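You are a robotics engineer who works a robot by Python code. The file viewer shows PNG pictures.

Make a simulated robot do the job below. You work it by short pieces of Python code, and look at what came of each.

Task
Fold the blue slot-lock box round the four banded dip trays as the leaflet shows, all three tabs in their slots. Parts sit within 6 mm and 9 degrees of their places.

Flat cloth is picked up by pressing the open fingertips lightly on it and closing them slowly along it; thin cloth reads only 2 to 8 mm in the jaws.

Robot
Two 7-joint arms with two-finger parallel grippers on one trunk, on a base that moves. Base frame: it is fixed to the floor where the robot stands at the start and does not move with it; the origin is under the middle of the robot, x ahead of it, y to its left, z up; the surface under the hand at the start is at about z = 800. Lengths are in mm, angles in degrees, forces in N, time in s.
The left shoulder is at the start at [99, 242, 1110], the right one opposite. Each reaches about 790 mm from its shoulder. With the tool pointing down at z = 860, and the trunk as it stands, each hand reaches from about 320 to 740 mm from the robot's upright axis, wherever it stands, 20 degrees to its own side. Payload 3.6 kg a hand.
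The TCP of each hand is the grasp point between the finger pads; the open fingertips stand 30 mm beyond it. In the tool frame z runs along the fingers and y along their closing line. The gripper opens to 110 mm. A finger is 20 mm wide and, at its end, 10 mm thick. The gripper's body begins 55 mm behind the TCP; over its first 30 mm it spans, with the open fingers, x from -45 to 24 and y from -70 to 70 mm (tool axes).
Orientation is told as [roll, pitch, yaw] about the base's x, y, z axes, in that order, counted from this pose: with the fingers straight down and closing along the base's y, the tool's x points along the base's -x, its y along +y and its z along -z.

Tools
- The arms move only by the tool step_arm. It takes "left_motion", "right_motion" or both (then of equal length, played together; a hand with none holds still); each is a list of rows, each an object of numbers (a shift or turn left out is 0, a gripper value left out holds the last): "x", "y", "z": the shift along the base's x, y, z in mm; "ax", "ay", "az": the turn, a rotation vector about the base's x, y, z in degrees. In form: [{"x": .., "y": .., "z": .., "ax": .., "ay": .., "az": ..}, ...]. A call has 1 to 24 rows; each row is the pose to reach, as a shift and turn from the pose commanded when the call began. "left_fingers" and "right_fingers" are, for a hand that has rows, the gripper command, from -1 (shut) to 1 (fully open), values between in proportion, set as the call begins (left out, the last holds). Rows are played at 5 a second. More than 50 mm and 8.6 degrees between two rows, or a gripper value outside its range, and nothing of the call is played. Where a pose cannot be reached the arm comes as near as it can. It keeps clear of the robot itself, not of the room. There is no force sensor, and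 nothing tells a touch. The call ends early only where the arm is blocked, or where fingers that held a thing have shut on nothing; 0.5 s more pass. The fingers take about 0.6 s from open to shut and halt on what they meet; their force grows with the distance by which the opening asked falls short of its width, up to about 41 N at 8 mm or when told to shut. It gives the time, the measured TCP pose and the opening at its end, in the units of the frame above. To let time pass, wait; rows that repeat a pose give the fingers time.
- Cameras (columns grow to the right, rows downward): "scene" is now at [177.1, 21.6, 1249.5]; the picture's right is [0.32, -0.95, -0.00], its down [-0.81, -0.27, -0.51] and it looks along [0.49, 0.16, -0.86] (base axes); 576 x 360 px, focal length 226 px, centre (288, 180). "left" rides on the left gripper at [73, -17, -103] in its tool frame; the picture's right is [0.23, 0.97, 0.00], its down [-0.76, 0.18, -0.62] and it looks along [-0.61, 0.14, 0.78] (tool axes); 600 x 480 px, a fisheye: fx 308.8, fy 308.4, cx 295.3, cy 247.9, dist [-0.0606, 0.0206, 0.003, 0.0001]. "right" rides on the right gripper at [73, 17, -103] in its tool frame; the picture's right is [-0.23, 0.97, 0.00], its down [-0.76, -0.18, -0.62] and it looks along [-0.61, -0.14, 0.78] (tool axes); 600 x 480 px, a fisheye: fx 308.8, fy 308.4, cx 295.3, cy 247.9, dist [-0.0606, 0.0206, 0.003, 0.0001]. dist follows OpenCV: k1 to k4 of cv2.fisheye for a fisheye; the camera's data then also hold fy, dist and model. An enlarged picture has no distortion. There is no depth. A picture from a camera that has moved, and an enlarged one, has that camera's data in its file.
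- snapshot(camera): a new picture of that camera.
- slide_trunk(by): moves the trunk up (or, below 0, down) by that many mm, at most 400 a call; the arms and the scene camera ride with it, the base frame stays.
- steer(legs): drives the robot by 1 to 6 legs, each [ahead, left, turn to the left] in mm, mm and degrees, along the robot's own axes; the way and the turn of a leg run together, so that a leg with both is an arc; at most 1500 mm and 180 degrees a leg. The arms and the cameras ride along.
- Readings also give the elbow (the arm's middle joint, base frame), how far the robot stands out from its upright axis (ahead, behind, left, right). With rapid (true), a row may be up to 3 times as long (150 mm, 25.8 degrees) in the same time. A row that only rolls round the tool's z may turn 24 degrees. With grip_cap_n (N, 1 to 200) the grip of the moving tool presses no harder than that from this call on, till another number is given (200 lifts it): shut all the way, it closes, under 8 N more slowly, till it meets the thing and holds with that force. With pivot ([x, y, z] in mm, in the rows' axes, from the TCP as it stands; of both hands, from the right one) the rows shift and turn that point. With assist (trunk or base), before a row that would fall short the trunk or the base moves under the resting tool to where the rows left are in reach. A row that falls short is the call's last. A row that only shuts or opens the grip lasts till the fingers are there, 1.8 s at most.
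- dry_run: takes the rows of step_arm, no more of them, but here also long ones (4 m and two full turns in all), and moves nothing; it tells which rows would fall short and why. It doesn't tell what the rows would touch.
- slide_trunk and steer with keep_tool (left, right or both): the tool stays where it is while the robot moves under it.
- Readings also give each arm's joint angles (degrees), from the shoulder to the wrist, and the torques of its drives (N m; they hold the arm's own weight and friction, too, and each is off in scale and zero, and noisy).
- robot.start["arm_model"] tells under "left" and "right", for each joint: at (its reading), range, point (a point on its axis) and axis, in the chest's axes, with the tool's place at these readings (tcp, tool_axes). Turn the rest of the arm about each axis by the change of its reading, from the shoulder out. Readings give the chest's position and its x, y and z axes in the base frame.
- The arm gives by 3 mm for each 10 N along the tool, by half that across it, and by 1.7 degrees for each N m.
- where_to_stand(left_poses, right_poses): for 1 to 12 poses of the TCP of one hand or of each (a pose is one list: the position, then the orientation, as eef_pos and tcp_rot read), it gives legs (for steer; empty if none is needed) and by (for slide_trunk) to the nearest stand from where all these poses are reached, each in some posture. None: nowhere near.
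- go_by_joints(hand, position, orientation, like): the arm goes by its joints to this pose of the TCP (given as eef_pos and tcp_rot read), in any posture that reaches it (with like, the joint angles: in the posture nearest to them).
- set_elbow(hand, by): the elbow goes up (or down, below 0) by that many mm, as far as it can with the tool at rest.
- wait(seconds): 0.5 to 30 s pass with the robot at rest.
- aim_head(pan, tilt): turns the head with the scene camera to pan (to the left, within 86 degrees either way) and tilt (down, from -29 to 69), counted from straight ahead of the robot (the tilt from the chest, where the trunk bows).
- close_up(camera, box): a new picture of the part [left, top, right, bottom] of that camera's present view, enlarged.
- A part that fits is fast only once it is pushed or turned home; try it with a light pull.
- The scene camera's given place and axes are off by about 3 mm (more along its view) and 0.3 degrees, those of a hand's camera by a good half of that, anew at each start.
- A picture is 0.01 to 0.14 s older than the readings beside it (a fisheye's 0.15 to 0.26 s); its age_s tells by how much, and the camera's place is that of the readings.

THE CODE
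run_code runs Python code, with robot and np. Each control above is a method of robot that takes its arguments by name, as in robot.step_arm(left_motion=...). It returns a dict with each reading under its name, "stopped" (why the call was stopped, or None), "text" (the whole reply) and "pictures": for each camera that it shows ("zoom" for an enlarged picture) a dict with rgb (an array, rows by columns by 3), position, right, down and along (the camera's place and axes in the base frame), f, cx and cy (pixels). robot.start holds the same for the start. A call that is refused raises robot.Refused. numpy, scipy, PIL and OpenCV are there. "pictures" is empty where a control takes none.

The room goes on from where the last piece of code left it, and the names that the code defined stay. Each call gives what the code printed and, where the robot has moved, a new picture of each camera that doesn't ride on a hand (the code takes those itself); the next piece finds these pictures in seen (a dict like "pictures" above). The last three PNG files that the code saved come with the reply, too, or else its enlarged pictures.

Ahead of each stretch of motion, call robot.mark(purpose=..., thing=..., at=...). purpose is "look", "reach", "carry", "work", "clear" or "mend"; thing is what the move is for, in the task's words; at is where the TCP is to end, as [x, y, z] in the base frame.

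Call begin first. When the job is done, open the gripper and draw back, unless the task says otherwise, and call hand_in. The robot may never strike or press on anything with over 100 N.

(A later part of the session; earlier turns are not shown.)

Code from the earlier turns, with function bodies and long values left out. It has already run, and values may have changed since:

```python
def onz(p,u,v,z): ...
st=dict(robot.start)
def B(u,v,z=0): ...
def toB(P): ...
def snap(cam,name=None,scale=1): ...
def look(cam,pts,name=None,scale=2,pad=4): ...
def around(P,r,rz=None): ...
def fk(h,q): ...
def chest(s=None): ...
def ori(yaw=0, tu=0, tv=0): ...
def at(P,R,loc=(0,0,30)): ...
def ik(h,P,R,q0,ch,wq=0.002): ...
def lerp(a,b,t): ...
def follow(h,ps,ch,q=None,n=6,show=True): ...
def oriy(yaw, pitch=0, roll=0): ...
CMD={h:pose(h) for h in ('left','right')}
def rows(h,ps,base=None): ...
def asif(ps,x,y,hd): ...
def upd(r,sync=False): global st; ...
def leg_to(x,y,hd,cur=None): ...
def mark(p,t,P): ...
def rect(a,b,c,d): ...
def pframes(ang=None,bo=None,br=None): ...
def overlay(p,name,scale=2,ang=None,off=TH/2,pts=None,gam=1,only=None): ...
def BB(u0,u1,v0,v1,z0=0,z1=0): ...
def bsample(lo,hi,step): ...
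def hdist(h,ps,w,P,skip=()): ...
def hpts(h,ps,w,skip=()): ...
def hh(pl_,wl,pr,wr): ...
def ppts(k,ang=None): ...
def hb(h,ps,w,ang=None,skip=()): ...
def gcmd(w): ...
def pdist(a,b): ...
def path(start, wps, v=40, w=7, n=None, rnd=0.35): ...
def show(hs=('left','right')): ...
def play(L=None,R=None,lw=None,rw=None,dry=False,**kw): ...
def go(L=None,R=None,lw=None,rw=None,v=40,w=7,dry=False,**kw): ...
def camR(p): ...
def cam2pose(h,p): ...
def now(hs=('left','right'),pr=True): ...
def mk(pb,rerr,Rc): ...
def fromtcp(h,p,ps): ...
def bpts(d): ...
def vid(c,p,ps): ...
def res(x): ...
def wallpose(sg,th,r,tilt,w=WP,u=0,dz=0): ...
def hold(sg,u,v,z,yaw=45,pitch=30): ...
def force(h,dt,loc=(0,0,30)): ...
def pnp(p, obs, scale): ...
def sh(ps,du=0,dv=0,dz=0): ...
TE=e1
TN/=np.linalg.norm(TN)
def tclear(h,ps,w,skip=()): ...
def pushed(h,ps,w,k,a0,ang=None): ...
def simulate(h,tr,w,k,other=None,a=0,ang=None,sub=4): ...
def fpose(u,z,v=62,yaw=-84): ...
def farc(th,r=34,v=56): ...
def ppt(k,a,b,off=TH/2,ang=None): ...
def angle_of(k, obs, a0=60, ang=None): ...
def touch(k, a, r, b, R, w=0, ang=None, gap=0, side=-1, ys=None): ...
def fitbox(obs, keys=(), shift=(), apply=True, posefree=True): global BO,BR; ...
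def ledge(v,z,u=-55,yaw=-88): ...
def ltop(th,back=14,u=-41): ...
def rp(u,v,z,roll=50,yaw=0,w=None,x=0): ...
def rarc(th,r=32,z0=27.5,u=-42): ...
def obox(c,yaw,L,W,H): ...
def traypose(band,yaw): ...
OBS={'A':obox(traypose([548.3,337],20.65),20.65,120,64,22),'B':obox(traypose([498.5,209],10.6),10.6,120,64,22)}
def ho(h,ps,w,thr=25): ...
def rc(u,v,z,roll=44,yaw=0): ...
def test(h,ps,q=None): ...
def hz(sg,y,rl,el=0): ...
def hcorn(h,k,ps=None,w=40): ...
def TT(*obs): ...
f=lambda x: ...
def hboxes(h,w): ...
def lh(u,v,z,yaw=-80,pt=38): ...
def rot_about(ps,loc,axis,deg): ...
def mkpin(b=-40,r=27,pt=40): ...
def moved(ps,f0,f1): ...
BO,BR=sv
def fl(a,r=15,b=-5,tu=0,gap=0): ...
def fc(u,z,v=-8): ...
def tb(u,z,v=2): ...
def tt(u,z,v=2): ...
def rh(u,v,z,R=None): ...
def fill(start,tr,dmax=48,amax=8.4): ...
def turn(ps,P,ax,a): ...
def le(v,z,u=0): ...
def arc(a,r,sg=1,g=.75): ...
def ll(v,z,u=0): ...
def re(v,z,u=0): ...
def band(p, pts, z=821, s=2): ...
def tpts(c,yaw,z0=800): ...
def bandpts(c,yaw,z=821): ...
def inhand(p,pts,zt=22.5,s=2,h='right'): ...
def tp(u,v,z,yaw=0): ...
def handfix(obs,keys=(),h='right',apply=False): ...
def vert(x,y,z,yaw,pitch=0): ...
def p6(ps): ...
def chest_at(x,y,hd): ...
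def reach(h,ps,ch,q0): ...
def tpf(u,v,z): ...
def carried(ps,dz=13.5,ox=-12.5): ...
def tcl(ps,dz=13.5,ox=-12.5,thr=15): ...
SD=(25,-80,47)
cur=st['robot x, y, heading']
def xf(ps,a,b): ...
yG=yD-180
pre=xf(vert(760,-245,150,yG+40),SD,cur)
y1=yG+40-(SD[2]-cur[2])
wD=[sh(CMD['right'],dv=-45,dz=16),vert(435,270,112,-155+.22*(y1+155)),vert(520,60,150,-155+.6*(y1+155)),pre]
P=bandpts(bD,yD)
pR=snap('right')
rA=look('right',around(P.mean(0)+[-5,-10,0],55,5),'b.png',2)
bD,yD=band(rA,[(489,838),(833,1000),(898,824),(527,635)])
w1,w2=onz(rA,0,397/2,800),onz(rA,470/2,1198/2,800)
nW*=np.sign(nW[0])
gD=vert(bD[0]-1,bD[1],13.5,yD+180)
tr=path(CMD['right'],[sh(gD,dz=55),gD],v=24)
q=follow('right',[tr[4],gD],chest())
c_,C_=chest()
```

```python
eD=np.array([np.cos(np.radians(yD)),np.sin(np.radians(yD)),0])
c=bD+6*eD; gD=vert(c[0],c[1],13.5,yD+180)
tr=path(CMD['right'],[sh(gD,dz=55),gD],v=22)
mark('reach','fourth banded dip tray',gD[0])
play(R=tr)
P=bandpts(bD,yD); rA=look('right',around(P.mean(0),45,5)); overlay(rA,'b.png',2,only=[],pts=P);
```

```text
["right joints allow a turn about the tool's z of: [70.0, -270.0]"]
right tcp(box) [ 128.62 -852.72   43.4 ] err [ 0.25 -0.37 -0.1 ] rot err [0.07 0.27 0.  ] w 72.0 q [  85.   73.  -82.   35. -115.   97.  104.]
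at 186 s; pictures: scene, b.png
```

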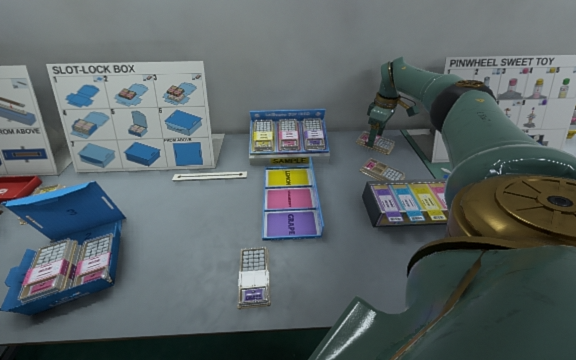

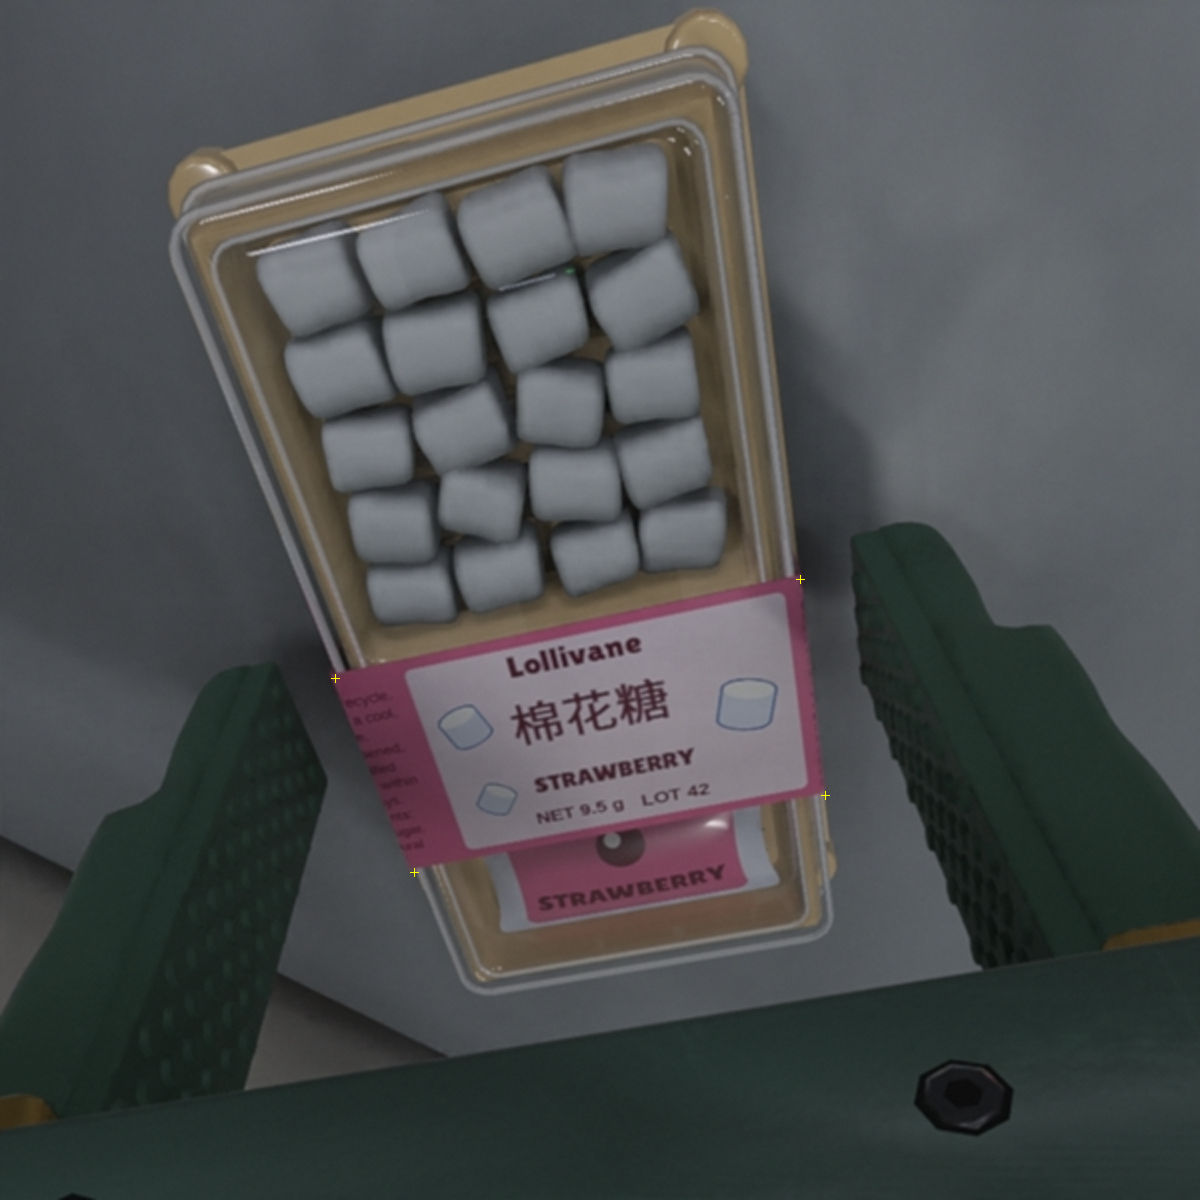

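```python
play(R=[gD],rw=0,grip_cap_n=10)
rA=look('right',around(P.mean(0),45,5),'b.png',2)
WP=45
def rk(P,yaw,tu,tv,w=WP,x=-9.7,z=29.6): return at(P,ori(yaw,tu,tv),(x,w/2,z))
RS=oriy(-78,50)
def ls(u,v,z,w=0): return at(B(u,v,z),RS,(-9.7,w/2+9.3,29.6))
keysR=[rk(B(112,28,22),-180,27,-28),rk(B(106,28,12),-180,12,-28),rk(B(64,28,40),-125,5,-25),tpf(-5,-36,36),at(B(0,-75,35),ori(-180,0,-30),(0,-WP/2-9.3,29.6))]
for d,l in ((0,0),(25,0),(25,25),(40,20)):
    c=np.array([-46,268.1,0])+BR@[d,l,0]; ch=chest_at(c[0],c[1],24.5); print(d,l,c.round(),'edge',round(-(c-TE)@TN))
    for k in keysR: print('   R',reach('right',k,ch,[100,20,-94,90,-100,90,40])[:2])
    print('   L',reach('left',ls(-64,52,16),ch,[66,45,-74,128,89,-67,3])[:2],reach('left',ls(-90,60,30),ch,[66,45,-74,128,89,-67,3])[:2])
print(hb('right',keysR[0],WP),tclear('left',ls(-64,52,16.5),0),tclear('left',ls(-64,52,16.5),0,skip=('f+','f-','F+','F-')))
```

```text
["right joints allow a turn about the tool's z of: [70.0, -270.0]"]
right tcp(box) [ 128.5  -853.22   43.5 ] err [ 0.14 -0.87  0.  ] rot err [-0.22 -0.02  0.1 ] w 56.2 q [  85.   73.  -82.   35. -115.   97.  104.]
0 0 [-46. 268.   0.] edge 308
   R (array([ 92., -12., -90.,  11., -94., 112.,  -9.]), np.float64(6.1))
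   R (array([ 92.,   8., -89.,  56., -95.,  84.,  21.]), np.float64(0.0))
   R (array([  97.,   18.,  -93.,   88., -102.,   75.,   -9.]), np.float64(0.0))
   R (array([ 106.,   20., -103.,  105., -118.,   93.,   58.]), np.float64(0.0))
   R (array([  88.,   51.,  -91.,  114., -107.,   66.,   41.]), np.float64(0.0))
   L (array([ 53.,  54., -69., 132.,  76., -49.,   3.]), np.float64(0.0)) (array([ 52.,  58., -69., 138.,  73., -50.,   7.]), np.float64(0.0))
25 0 [-23. 278.   0.] edge 284
   R (array([ 92.,   0., -90.,  37., -90., 102.,   8.]), np.float64(0.0))
   R (array([ 91.,  12., -89.,  66., -96.,  81.,  28.]), np.float64(0.0))
   R (array([  97.,   20.,  -94.,   94., -104.,   73.,   -3.]), np.float64(0.0))
   R (array([ 106.,   21., -103.,  111., -120.,   93.,   62.]), np.float64(0.0))
   R (array([  88.,   53.,  -91.,  120., -109.,   65.,   46.]), np.float64(0.0))
   L (array([ 50.,  56., -69., 136.,  70., -50.,   7.]), np.float64(0.0)) (array([ 49.,  60., -69., 142.,  68., -50.,  10.]), np.float64(2.0))
25 25 [-34. 301.   0.] edge 293
   R (array([ 92.,   5., -90.,  42., -90., 102.,   8.]), np.float64(0.0))
   R (array([ 91.,  16., -89.,  69., -96.,  81.,  27.]), np.float64(0.0))
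   R (array([  97.,   25.,  -94.,   97., -103.,   74.,   -5.]), np.float64(0.0))
   R (array([ 106.,   25., -103.,  114., -120.,   93.,   61.]), np.float64(0.0))
   R (array([  88.,   57.,  -92.,  120., -106.,   65.,   41.]), np.float64(0.0))
   L (array([ 49.,  50., -69., 135.,  67., -54.,  12.]), np.float64(0.0)) (array([ 47.,  53., -68., 142.,  65., -56.,  17.]), np.float64(0.0))
40 20 [-18. 303.   0.] edge 277
   R (array([ 91.,   8., -90.,  50., -90.,  98.,  14.]), np.float64(0.0))
   R (array([ 91.,  18., -89.,  74., -97.,  80.,  31.]), np.float64(0.0))
   R (array([  97.,   25.,  -94.,  100., -105.,   73.,   -1.]), np.float64(0.0))
   R (array([ 106.,   25., -103.,  116., -121.,   94.,   64.]), np.float64(0.0))
   R (array([  88.,   58.,  -92.,  124., -109.,   64.,   45.]), np.float64(0.0))
   L (array([ 47.,  52., -69., 138.,  65., -54.,  13.]), np.float64(0.0)) (array([ 48.,  55., -70., 142.,  65., -53.,  14.]), np.float64(9.6))
{'D': (-0.4, 'f+'), 'P': (11.3, 'box')} 1.2 45.8
at 188 s; pictures: scene, b.png
```

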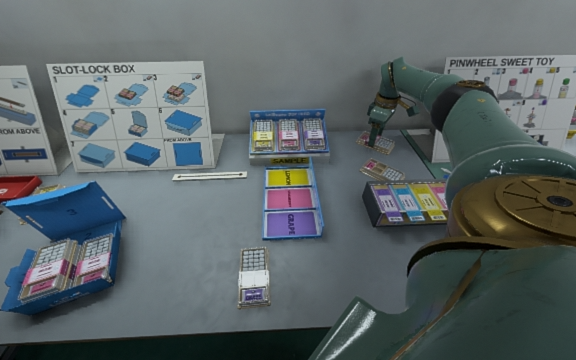

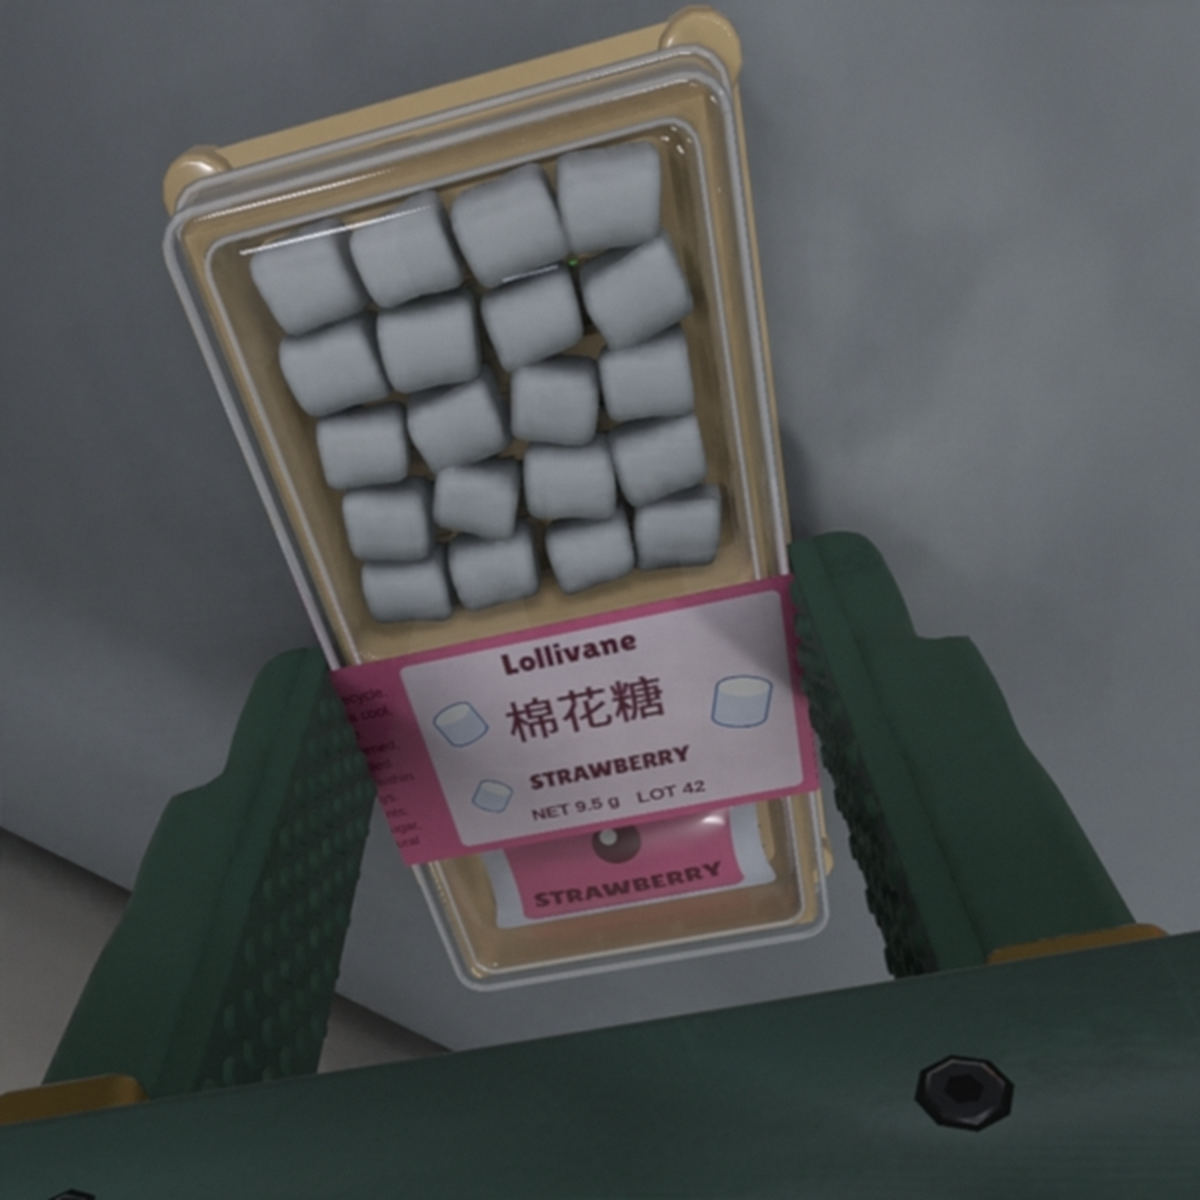

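```python
Q=inhand(rA,[(406,866),(819,791),(792,574),(331,672)]); print(Q.mean(0)); del OBS['D']
SB=(-40.6,292.5,24.5); cur=st['robot x, y, heading']
y0=yD-180
tr=path(gD,[vert(c[0]*0+gD[0][0]-6,gD[0][1]+2,75,y0),vert(740,-215,150,y0+45),vert(640,-120,150,y0+85)],v=36,w=8.2)
for a in tr:
    cc=(ho('right',a,57,35),tcl(a,13.5,6.5,35),(-(hpts('right',a,57)-w1)@nW).min().round()); print(a[0].round(),cc)
for t in (.33,.66,1):
    s_=np.array(cur)*(1-t)+np.array(SB)*t; a=xf(tr[-1],cur,s_); b=xf(CMD['left'],cur,s_); print(a[0].round(),ho('right',a,57,45),tcl(a,13.5,6.5,45),b[0].round(),ho('left',b,22,60),hb('left',b,22))
play(R=tr,dry=True)
```

```text
[-6.35  0.22 22.5 ]
[ 844. -271.  861.] ({}, {}, np.float64(25.0))
[ 840. -269.  894.] ({}, {}, np.float64(29.0))
[ 824. -261.  917.] ({}, {}, np.float64(45.0))
[ 807. -252.  930.] ({}, {}, np.float64(61.0))
[ 789. -242.  943.] ({}, {}, np.float64(78.0))
[ 772. -233.  956.] ({}, {}, np.float64(96.0))
[ 755. -222.  967.] ({}, {'osample': 32.6}, np.float64(115.0))
[ 737. -209.  975.] ({}, {'osample': 16.1}, np.float64(130.0))
[ 718. -193.  979.] ({}, {'osample': 2.3}, np.float64(146.0))
[ 698. -176.  980.] ({'sample': (17.5, 'f-')}, {'osample': 14.5}, np.float64(163.0))
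[ 679. -157.  980.] ({'sample': (18.9, 'f-')}, {'osample': 22.6}, np.float64(181.0))
[ 659. -139.  980.] ({}, {'osample': 22.5}, np.float64(197.0))
[ 646. -126.  980.] ({}, {'osample': 18.0}, np.float64(202.0))
[ 640. -120.  980.] ({}, {'osample': 19.1}, np.float64(205.0))
[607. -77. 980.] {} {} [ 248.  439. 1017.] {} {}
[563. -33. 980.] {} {} [ 274.  526. 1017.] {} {}
[508.  17. 980.] {} {} [ 296.  609. 1017.] {} {}
14 rows; every row is in reach
at 188 s; pictures: scene
```

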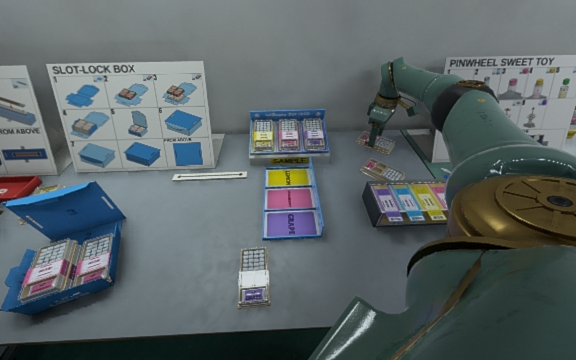

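```python
tr=path(gD,[vert(gD[0][0]-6,gD[0][1]+2,75,y0),vert(730,-250,150,y0+45),vert(620,-160,150,y0+85)],v=36,w=8.2)
print([tcl(a,13.5,6.5,35) for a in tr])
mark('carry','fourth banded dip tray',tpf(-5,-36,36)[0])
play(R=tr)
r=upd(robot.steer(legs=[leg_to(*SB)]),True); print(st['robot x, y, heading'],st['right_eef_pos'],st['right_tcp_rot'])
r=upd(robot.aim_head(pan=0,tilt=52))
p2=look('scene',BB(-70,115,-100,100,0,45)); overlay(p2,'a.png',2,only=[]);
```

```text
[{}, {}, {}, {}, {}, {}, {}, {}, {}, {}, {}, {}, {}, {}]
["right joints allow a turn about the tool's z of: [110.0, -240.0]"]
right tcp(box) [ -31.19 -657.4   178.7 ] err [-0.63  0.07 -1.3 ] rot err [-0.14 -0.18 -0.2 ] w 56.2 q [ 101.  101.  -77.  119. -128.  124.   62.]
[-42.2, 289.7, 24.3] [478.4, -18.2, 979.8] [-0.1, 0.1, 117.2]
at 195 s; pictures: scene, a.png
```

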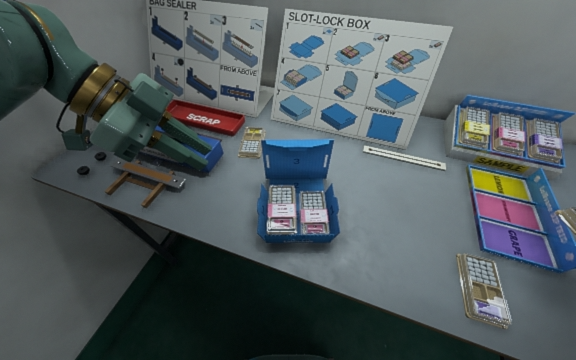

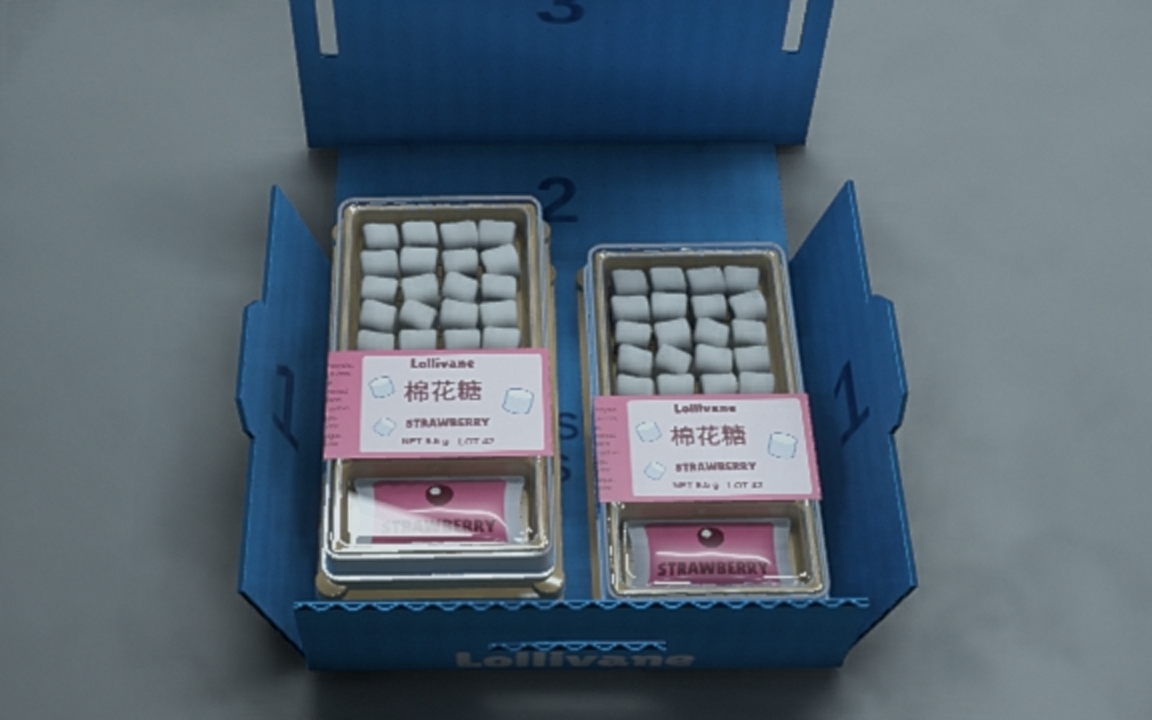

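```python
fitbox([(p2,2,'F',(44.6,-69.15,0),(295,605)),(p2,2,'F',(44.6,69.15,0),(869,601)),(p2,2,'F',(0,-69.15,-.75),(309,670)),(p2,2,'F',(0,69.15,-.75),(841,666)),(p2,2,'D',(0,79.1,.75),(307,148)),(p2,2,'D',(0,-79.1,.75),(805,144)),(p2,2,'R',(44.2,-61.8,0),(916,584)),(p2,2,'R',(44.2,61.8,0),(851,181)),(p2,2,'L',(44.2,61.8,0),(240,589)),(p2,2,'L',(44.2,-61.8,0),(274,186)),(p2,2,'D',(41.8,69.15,.75),(330,57)),(p2,2,'D',(41.8,-69.15,.75),(789,53))],keys=('R','L','F','D'))
yb=np.degrees(np.arctan2(BR[1,0],BR[0,0]))
bA,yA=band(p2,[(598,501),(821,499),(807,394),(594,396)],822.5); bC,yC=band(p2,[(324,458),(553,456),(550,349),(329,351)],843.5)
OBS['A']=tpts(traypose(bA,yA),yA,801.5); OBS['C']=tpts(traypose(bC,yC),yC,822.5)
wD=[vert(470,130,135,-205),vert(430,260,100,-165),tpf(-4.5,-36,84),tpf(-4.5,-36,54)]
tr=path(CMD['right'],wD,v=36,w=8.2)+[tpf(-4.5,-36,48)]
for a in tr: print(a[0].round(),hb('right',a,57),ho('right',a,57,30),tcl(a,13.5,6.3,20))
play(R=tr,dry=True)
```

```text
shift [ 0.29 -0.25  0.  ] yaw 24.5 {'R': 73.8, 'L': 72.3, 'F': 85.6, 'D': 87.1} cam [] res mm [0.37 0.08 0.31 0.37 0.32 0.27 0.11 0.19 0.35 0.07 0.16 0.08]
band [379.75 413.24 822.5 ] box [-11.83 -35.95  22.5 ] yaw 24.57 24.36 size 58.5 31.9
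band [352.07 478.43 843.5 ] box [-9.99 34.85 43.5 ] yaw 24.55 24.66 size 58.5 32.0
[478.  -3. 978.] {} {} {}
[476.  27. 975.] {} {} {}
[474.  57. 972.] {} {} {}
[472.  87. 969.] {} {} {}
[469. 116. 965.] {} {} {}
[464. 143. 960.] {} {} {}
[458. 169. 954.] {} {} {}
[450. 194. 948.] {} {} {}
[443. 219. 941.] {} {} {}
[434. 249. 934.] {} {} {}
[424. 280. 929.] {} {} {}
[415. 313. 925.] {} {} {}
[406. 345. 921.] {} {} {}
[397. 377. 918.] {} {} {}
[388. 409. 914.] {} {} {'R': 19.9}
[386. 416. 895.] {} {'C': (22.0, 'f-')} {'R': 15.4, 'F': 11.2, 'oC': 12.8}
[386. 416. 884.] {'R': (9.7, 'f+')} {'C': (11.0, 'f-')} {'R': 12.2, 'F': 8.8, 'oA': 18.0, 'oB': 20.0, 'oC': 9.9}
[386. 416. 878.] {'R': (8.1, 'f+')} {'A': (25.5, 'f+'), 'B': (25.6, 'f-'), 'C': (5.6, 'f-')} {'R': 10.5, 'F': 8.4, 'oA': 12.0, 'oB': 14.8, 'oC': 9.8}
18 rows; every row is in reach
at 195 s; pictures: scene
```

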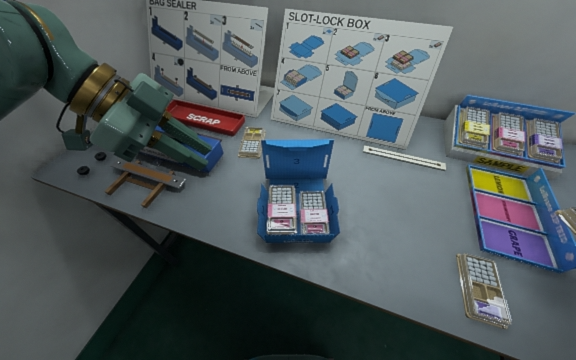

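```python
wD=[vert(470,130,135,-205),vert(430,260,100,-165),tpf(-4.5,-35,84),tpf(-4.5,-35,54)]
tr=path(CMD['right'],wD,v=36,w=8.2)+[tpf(-4.5,-35,48)]
mark('carry','fourth banded dip tray',tpf(-4.5,-35,36)[0])
play(R=tr)
p2=look('scene',BB(-70,70,-90,90,0,45),'a.png',2); rA=look('right',BB(-40,70,-90,70,0,45),'b.png',2)
```

```text
["right joints allow a turn about the tool's z of: [140.0, -230.0]"]
right tcp(box) [ -3.51 -33.74  77.7 ] err [ 0.99  1.26 -0.3 ] rot err [-0.1   0.1   0.31] w 56.2 q [  94.   24.  -88.  110. -135.  112.   49.]
at 199 s; pictures: scene, a.png, b.png
```

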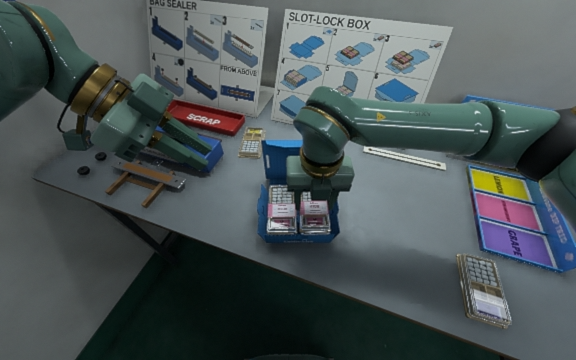

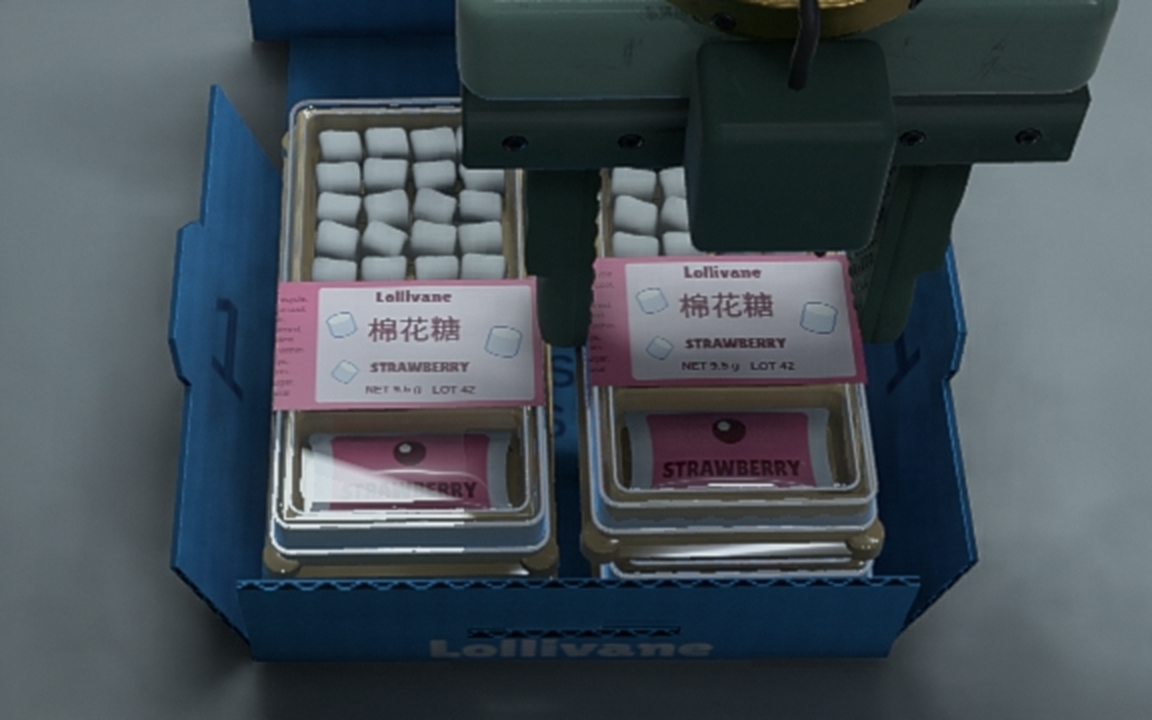

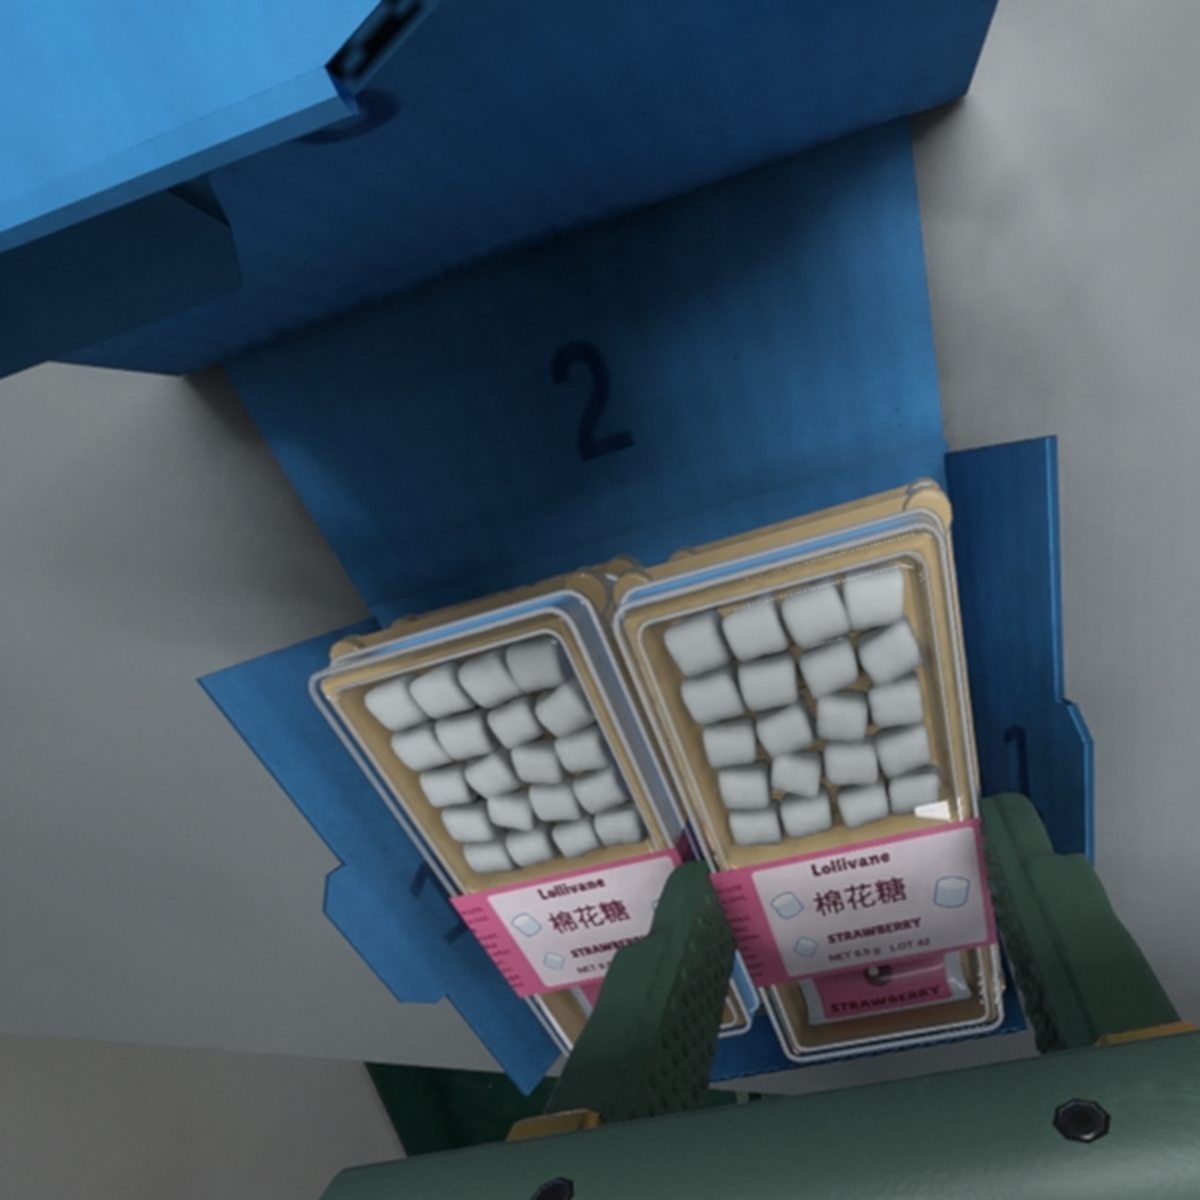

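```python
print([toB(onz(p2,u/2,v/2,855.5)) for u,v in ((586,387),(867,383),(847,255))],[toB(onz(p2,u/2,v/2,843.5)) for u,v in ((273,409),(545,406),(536,279))],toB(onz(p2,540/2,335/2,850)))
```

```text
[array([-28.11,  -2.62,  55.5 ]), array([-27.68, -61.56,  55.5 ]), array([  4.14, -60.93,  55.5 ])] [array([-26.1 ,  63.99,  43.5 ]), array([-25.89,   5.65,  43.5 ]), array([ 6.16,  6.79, 43.5 ])] [-12.17   6.5   50.  ]
at 199 s; pictures: none, as the robot has not moved
```

```python
dD=tp(-3.8,-38,36,-180.4)
play(R=[tp(-4,-38,46.5,-180.4),sh(dD,dz=7),sh(dD,dz=2.5),dD])
mark('clear','fourth banded dip tray',sh(dD,dz=36)[0])
play(R=[dD,sh(dD,dz=4),sh(dD,dz=16),sh(dD,dv=-4,dz=36)],rw=59.7)
p2=look('scene',BB(-70,115,-100,100,0,45),'a.png',2); rA=look('right',BB(-60,70,-90,80,0,45),'b.png',2); lA=look('left',BB(-70,70,-70,90,0,45),'c.png',2)
```

```text
["right joints allow a turn about the tool's z of: [140.0, -230.0]"]
right tcp(box) [ -2.82 -38.01  65.4 ] err [ 0.98 -0.01 -0.6 ] rot err [0.  0.  0.2] w 56.2 q [  92.   24.  -88.  110. -136.  110.   50.]
["right joints allow a turn about the tool's z of: [140.0, -230.0]"]
right tcp(box) [ -4.31 -40.08 103.7 ] err [-0.51  1.92  1.7 ] rot err [0.  0.  0.2] w 60.2 q [  96.   25.  -86.  111. -132.  114.   48.]
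at 201 s; pictures: scene, a.png, b.png, c.png
```

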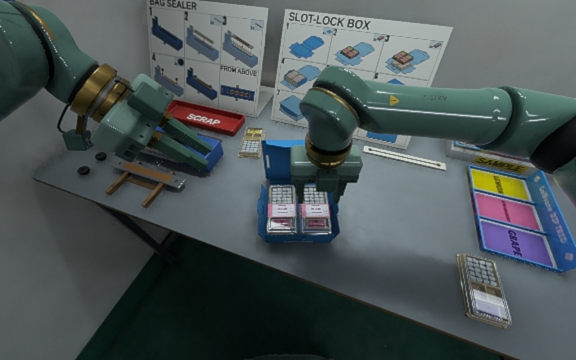

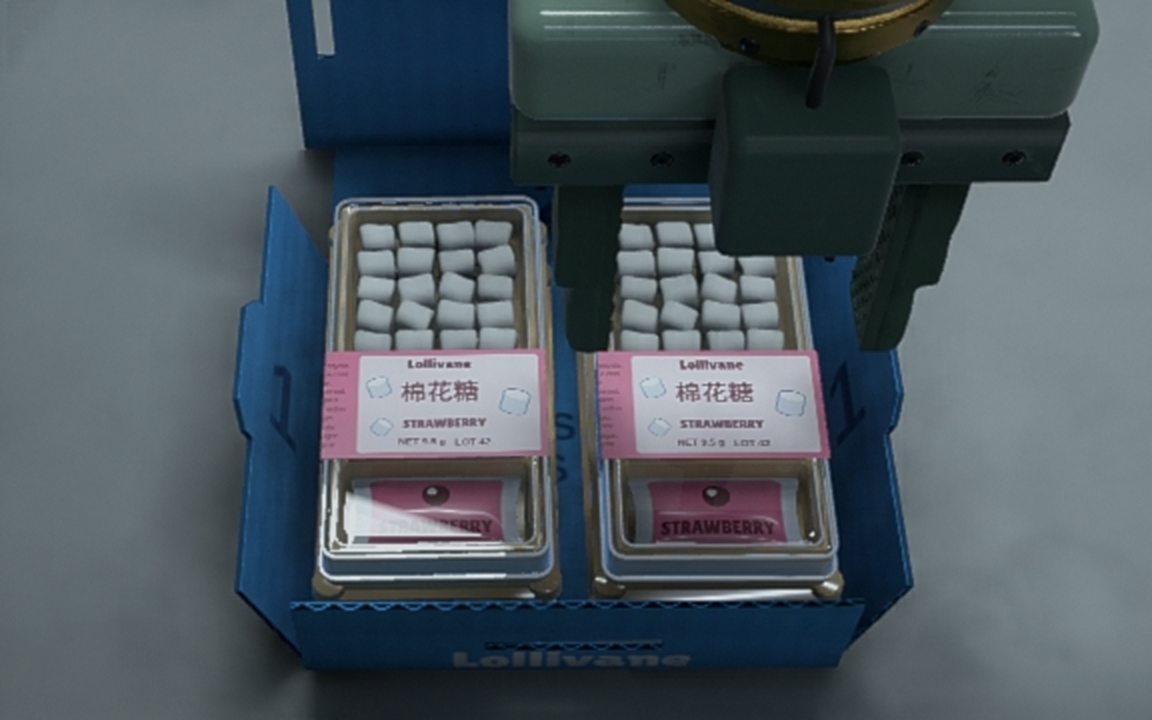

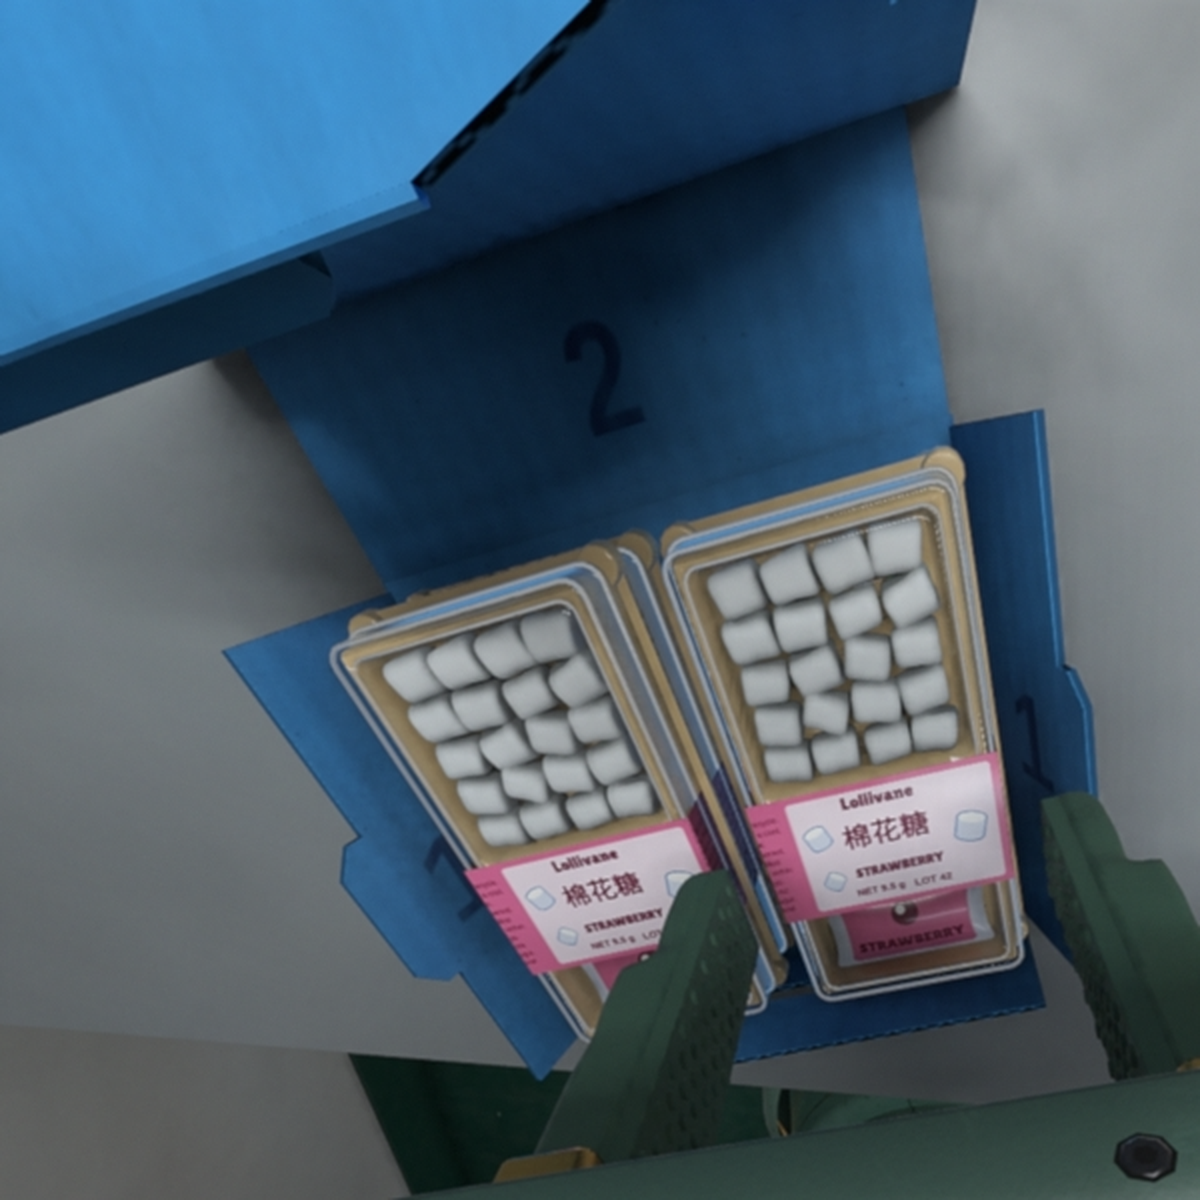

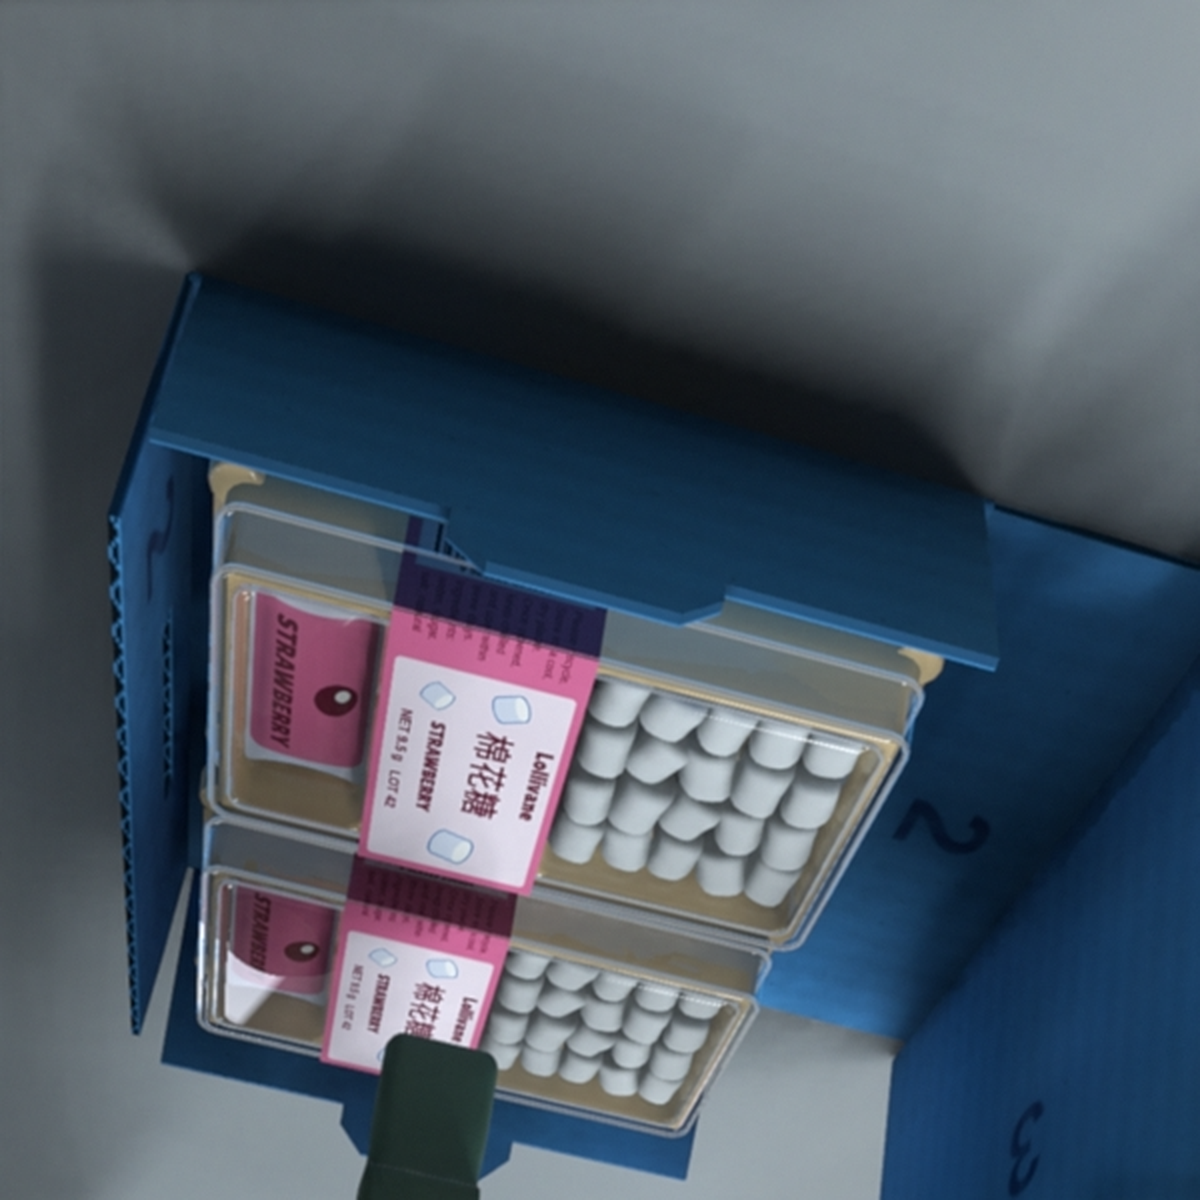

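```python
fitbox([(p2,2,'F',(44.6,-69.15,0),(291,605)),(p2,2,'F',(44.6,69.15,0),(865,603)),(p2,2,'F',(0,-69.15,-.75),(305,670)),(p2,2,'F',(0,69.15,-.75),(838,668)),(p2,2,'D',(0,79.1,.75),(304,149)),(p2,2,'R',(44.2,-61.8,0),(912,586)),(p2,2,'L',(44.2,61.8,0),(236,589)),(p2,2,'L',(44.2,-61.8,0),(271,186)),(p2,2,'D',(41.8,69.15,.75),(327,57))],keys=('R','L','F'))
yb=np.degrees(np.arctan2(BR[1,0],BR[0,0]))
bD,yD=band(p2,[(602,459),(831,458),(817,351),(598,352)],843.5); bC,yC=band(p2,[(320,459),(548,457),(545,349),(326,352)],843.5)
OBS['D']=tpts(traypose(bD,yD),yD,822.5); OBS['C']=tpts(traypose(bC,yC),yC,822.5)
RS=oriy(-78,50); RW=ori(-180,0,-28)
def lw_(v,z=49,u=-5): return at(B(u,v,z),RS,(-9.7,-9.3,29.6))
def rw_(v,z=49,u=0): return at(B(u,v,z),RW,(0,-WP/2-9.3,29.6))
wL=[lw_(105,75),lw_(92),lw_(84)]; wR=[lerp(CMD['right'],rw_(-100,85),.55),rw_(-100,75),rw_(-94),rw_(-84)]
n=9; trL=path(CMD['left'],wL,n=n)+[lw_(v) for v in (79,75,73)]; trR=path(CMD['right'],wR,n=n)+[rw_(-v) for v in (80,76,74.5)]
for a,b in zip(trL,trR): print(toB(a[0]+a[1][:,2]*30).round(),hb('left',a,0),ho('left',a,0),tclear('left',a,0),'|',toB(b[0]+b[1][:,2]*30).round(),hb('right',b,WP),ho('right',b,WP,15),tclear('right',b,WP))
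play(L=trL,R=trR,dry=True)
```

```text
shift [-0.19  0.01  0.  ] yaw 24.35 {'R': 73.6, 'L': 72.1, 'F': 85.5} cam [] res mm [0.31 0.16 0.32 0.6  0.41 0.07 0.39 0.14 0.22]
band [380.98 412.67 843.5 ] box [-10.67 -37.02  43.5 ] yaw 24.27 24.01 size 58.2 32.0
band [351.89 478.64 843.5 ] box [-9.97 35.08 43.5 ] yaw 24.72 24.43 size 58.2 32.2
[ -3. 147. 186.] {} {} 179.3 | [ -3. -49.  72.] {} {} 70.3
[ -2. 141. 164.] {} {} 157.2 | [ -3. -62.  71.] {'R': (14.9, 'f+')} {} 67.0
[ -1. 134. 142.] {} {} 135.1 | [ -2. -76.  70.] {} {} 64.0
[ -0. 128. 120.] {} {} 113.1 | [ -2. -90.  69.] {} {} 60.1
[  1. 122.  98.] {} {} 91.1 | [  -1. -103.   66.] {} {} 54.8
[  2. 115.  77.] {} {} 69.1 | [  -0. -117.   62.] {} {} 48.9
[  3. 107.  55.] {} {} 47.7 | [  -0. -126.   50.] {} {} 34.5
[ 3. 99. 42.] {'L': (5.9, 'f-')} {} 34.3 | [  -0. -120.   34.] {'R': (7.9, 'f-')} {} 18.8
[ 3. 92. 41.] {'L': (-0.1, 'f-')} {'C': (20.1, 'f-')} 33.7 | [  -0. -112.   34.] {'R': (0.2, 'f-')} {} 18.5
[ 3. 87. 41.] {'L': (-3.5, 'f-')} {'C': (15.4, 'f-')} 33.7 | [  -0. -108.   34.] {'R': (-3.3, 'f-')} {'D': (14.2, 'f-')} 18.5
[ 3. 83. 41.] {'L': (-4.9, 'f-')} {'C': (11.8, 'f-')} 33.7 | [   0. -104.   34.] {'R': (-3.7, 'f-')} {'D': (10.6, 'f-')} 18.5
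[ 3. 81. 41.] {'L': (-4.8, 'f+')} {'B': (24.3, 'f-'), 'C': (10.1, 'f-')} 33.7 | [   0. -102.   34.] {'R': (-2.4, 'f-')} {'D': (9.4, 'f-')} 18.5
12 rows; every row is in reach
at 201 s; pictures: scene
```

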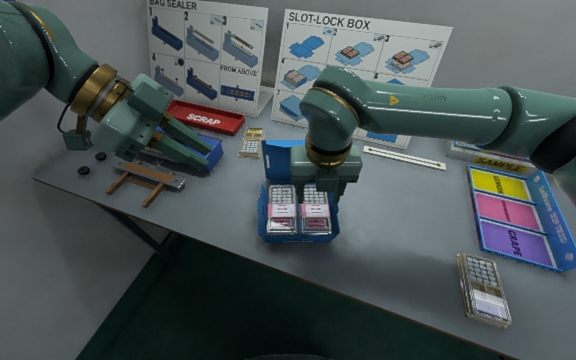

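```python
wL=[lw_(108,75),lw_(98),lw_(85)]; wR=[lerp(CMD['right'],rw_(-100,88),.55),rw_(-102,77),rw_(-99),rw_(-86)]
n=10; trL=path(CMD['left'],wL,n=n)+[lw_(v) for v in (79,75,72.5)]; trR=path(CMD['right'],wR,n=n)+[rw_(-v) for v in (80,76,73.5)]
mark('work','side walls',trR[-1][0])
play(L=trL,R=trR,lw=0,rw=WP,grip_cap_n=200)
p2=look('scene',BB(-70,70,-85,85,0,55),'a.png',2)
pz=look('scene',around(B(-45,60,40),18),'b.png',2); pz2=look('scene',around(B(-45,-60,40),18),'c.png',2)
```

```text
["left joints allow a turn about the tool's z of: [160.0, -170.0]", "right joints allow a turn about the tool's z of: [170.0, -210.0]"]
left tcp(box) [ -1.21 104.61  58.6 ] err [ 0.7  1.9 -2. ] rot err [-0.12  0.1   0.2 ] w 0.1 q [ 48.  47. -51. 122.  93. -64.  -6.]
right tcp(box) [   1.23 -114.59   60.9 ] err [1.23 0.88 0.69] rot err [-0.1  -0.1   0.25] w 45.1 q [  73.   52.  -70.  118. -119.   83.   37.]
at 204 s; pictures: scene, a.png, b.png, c.png
```

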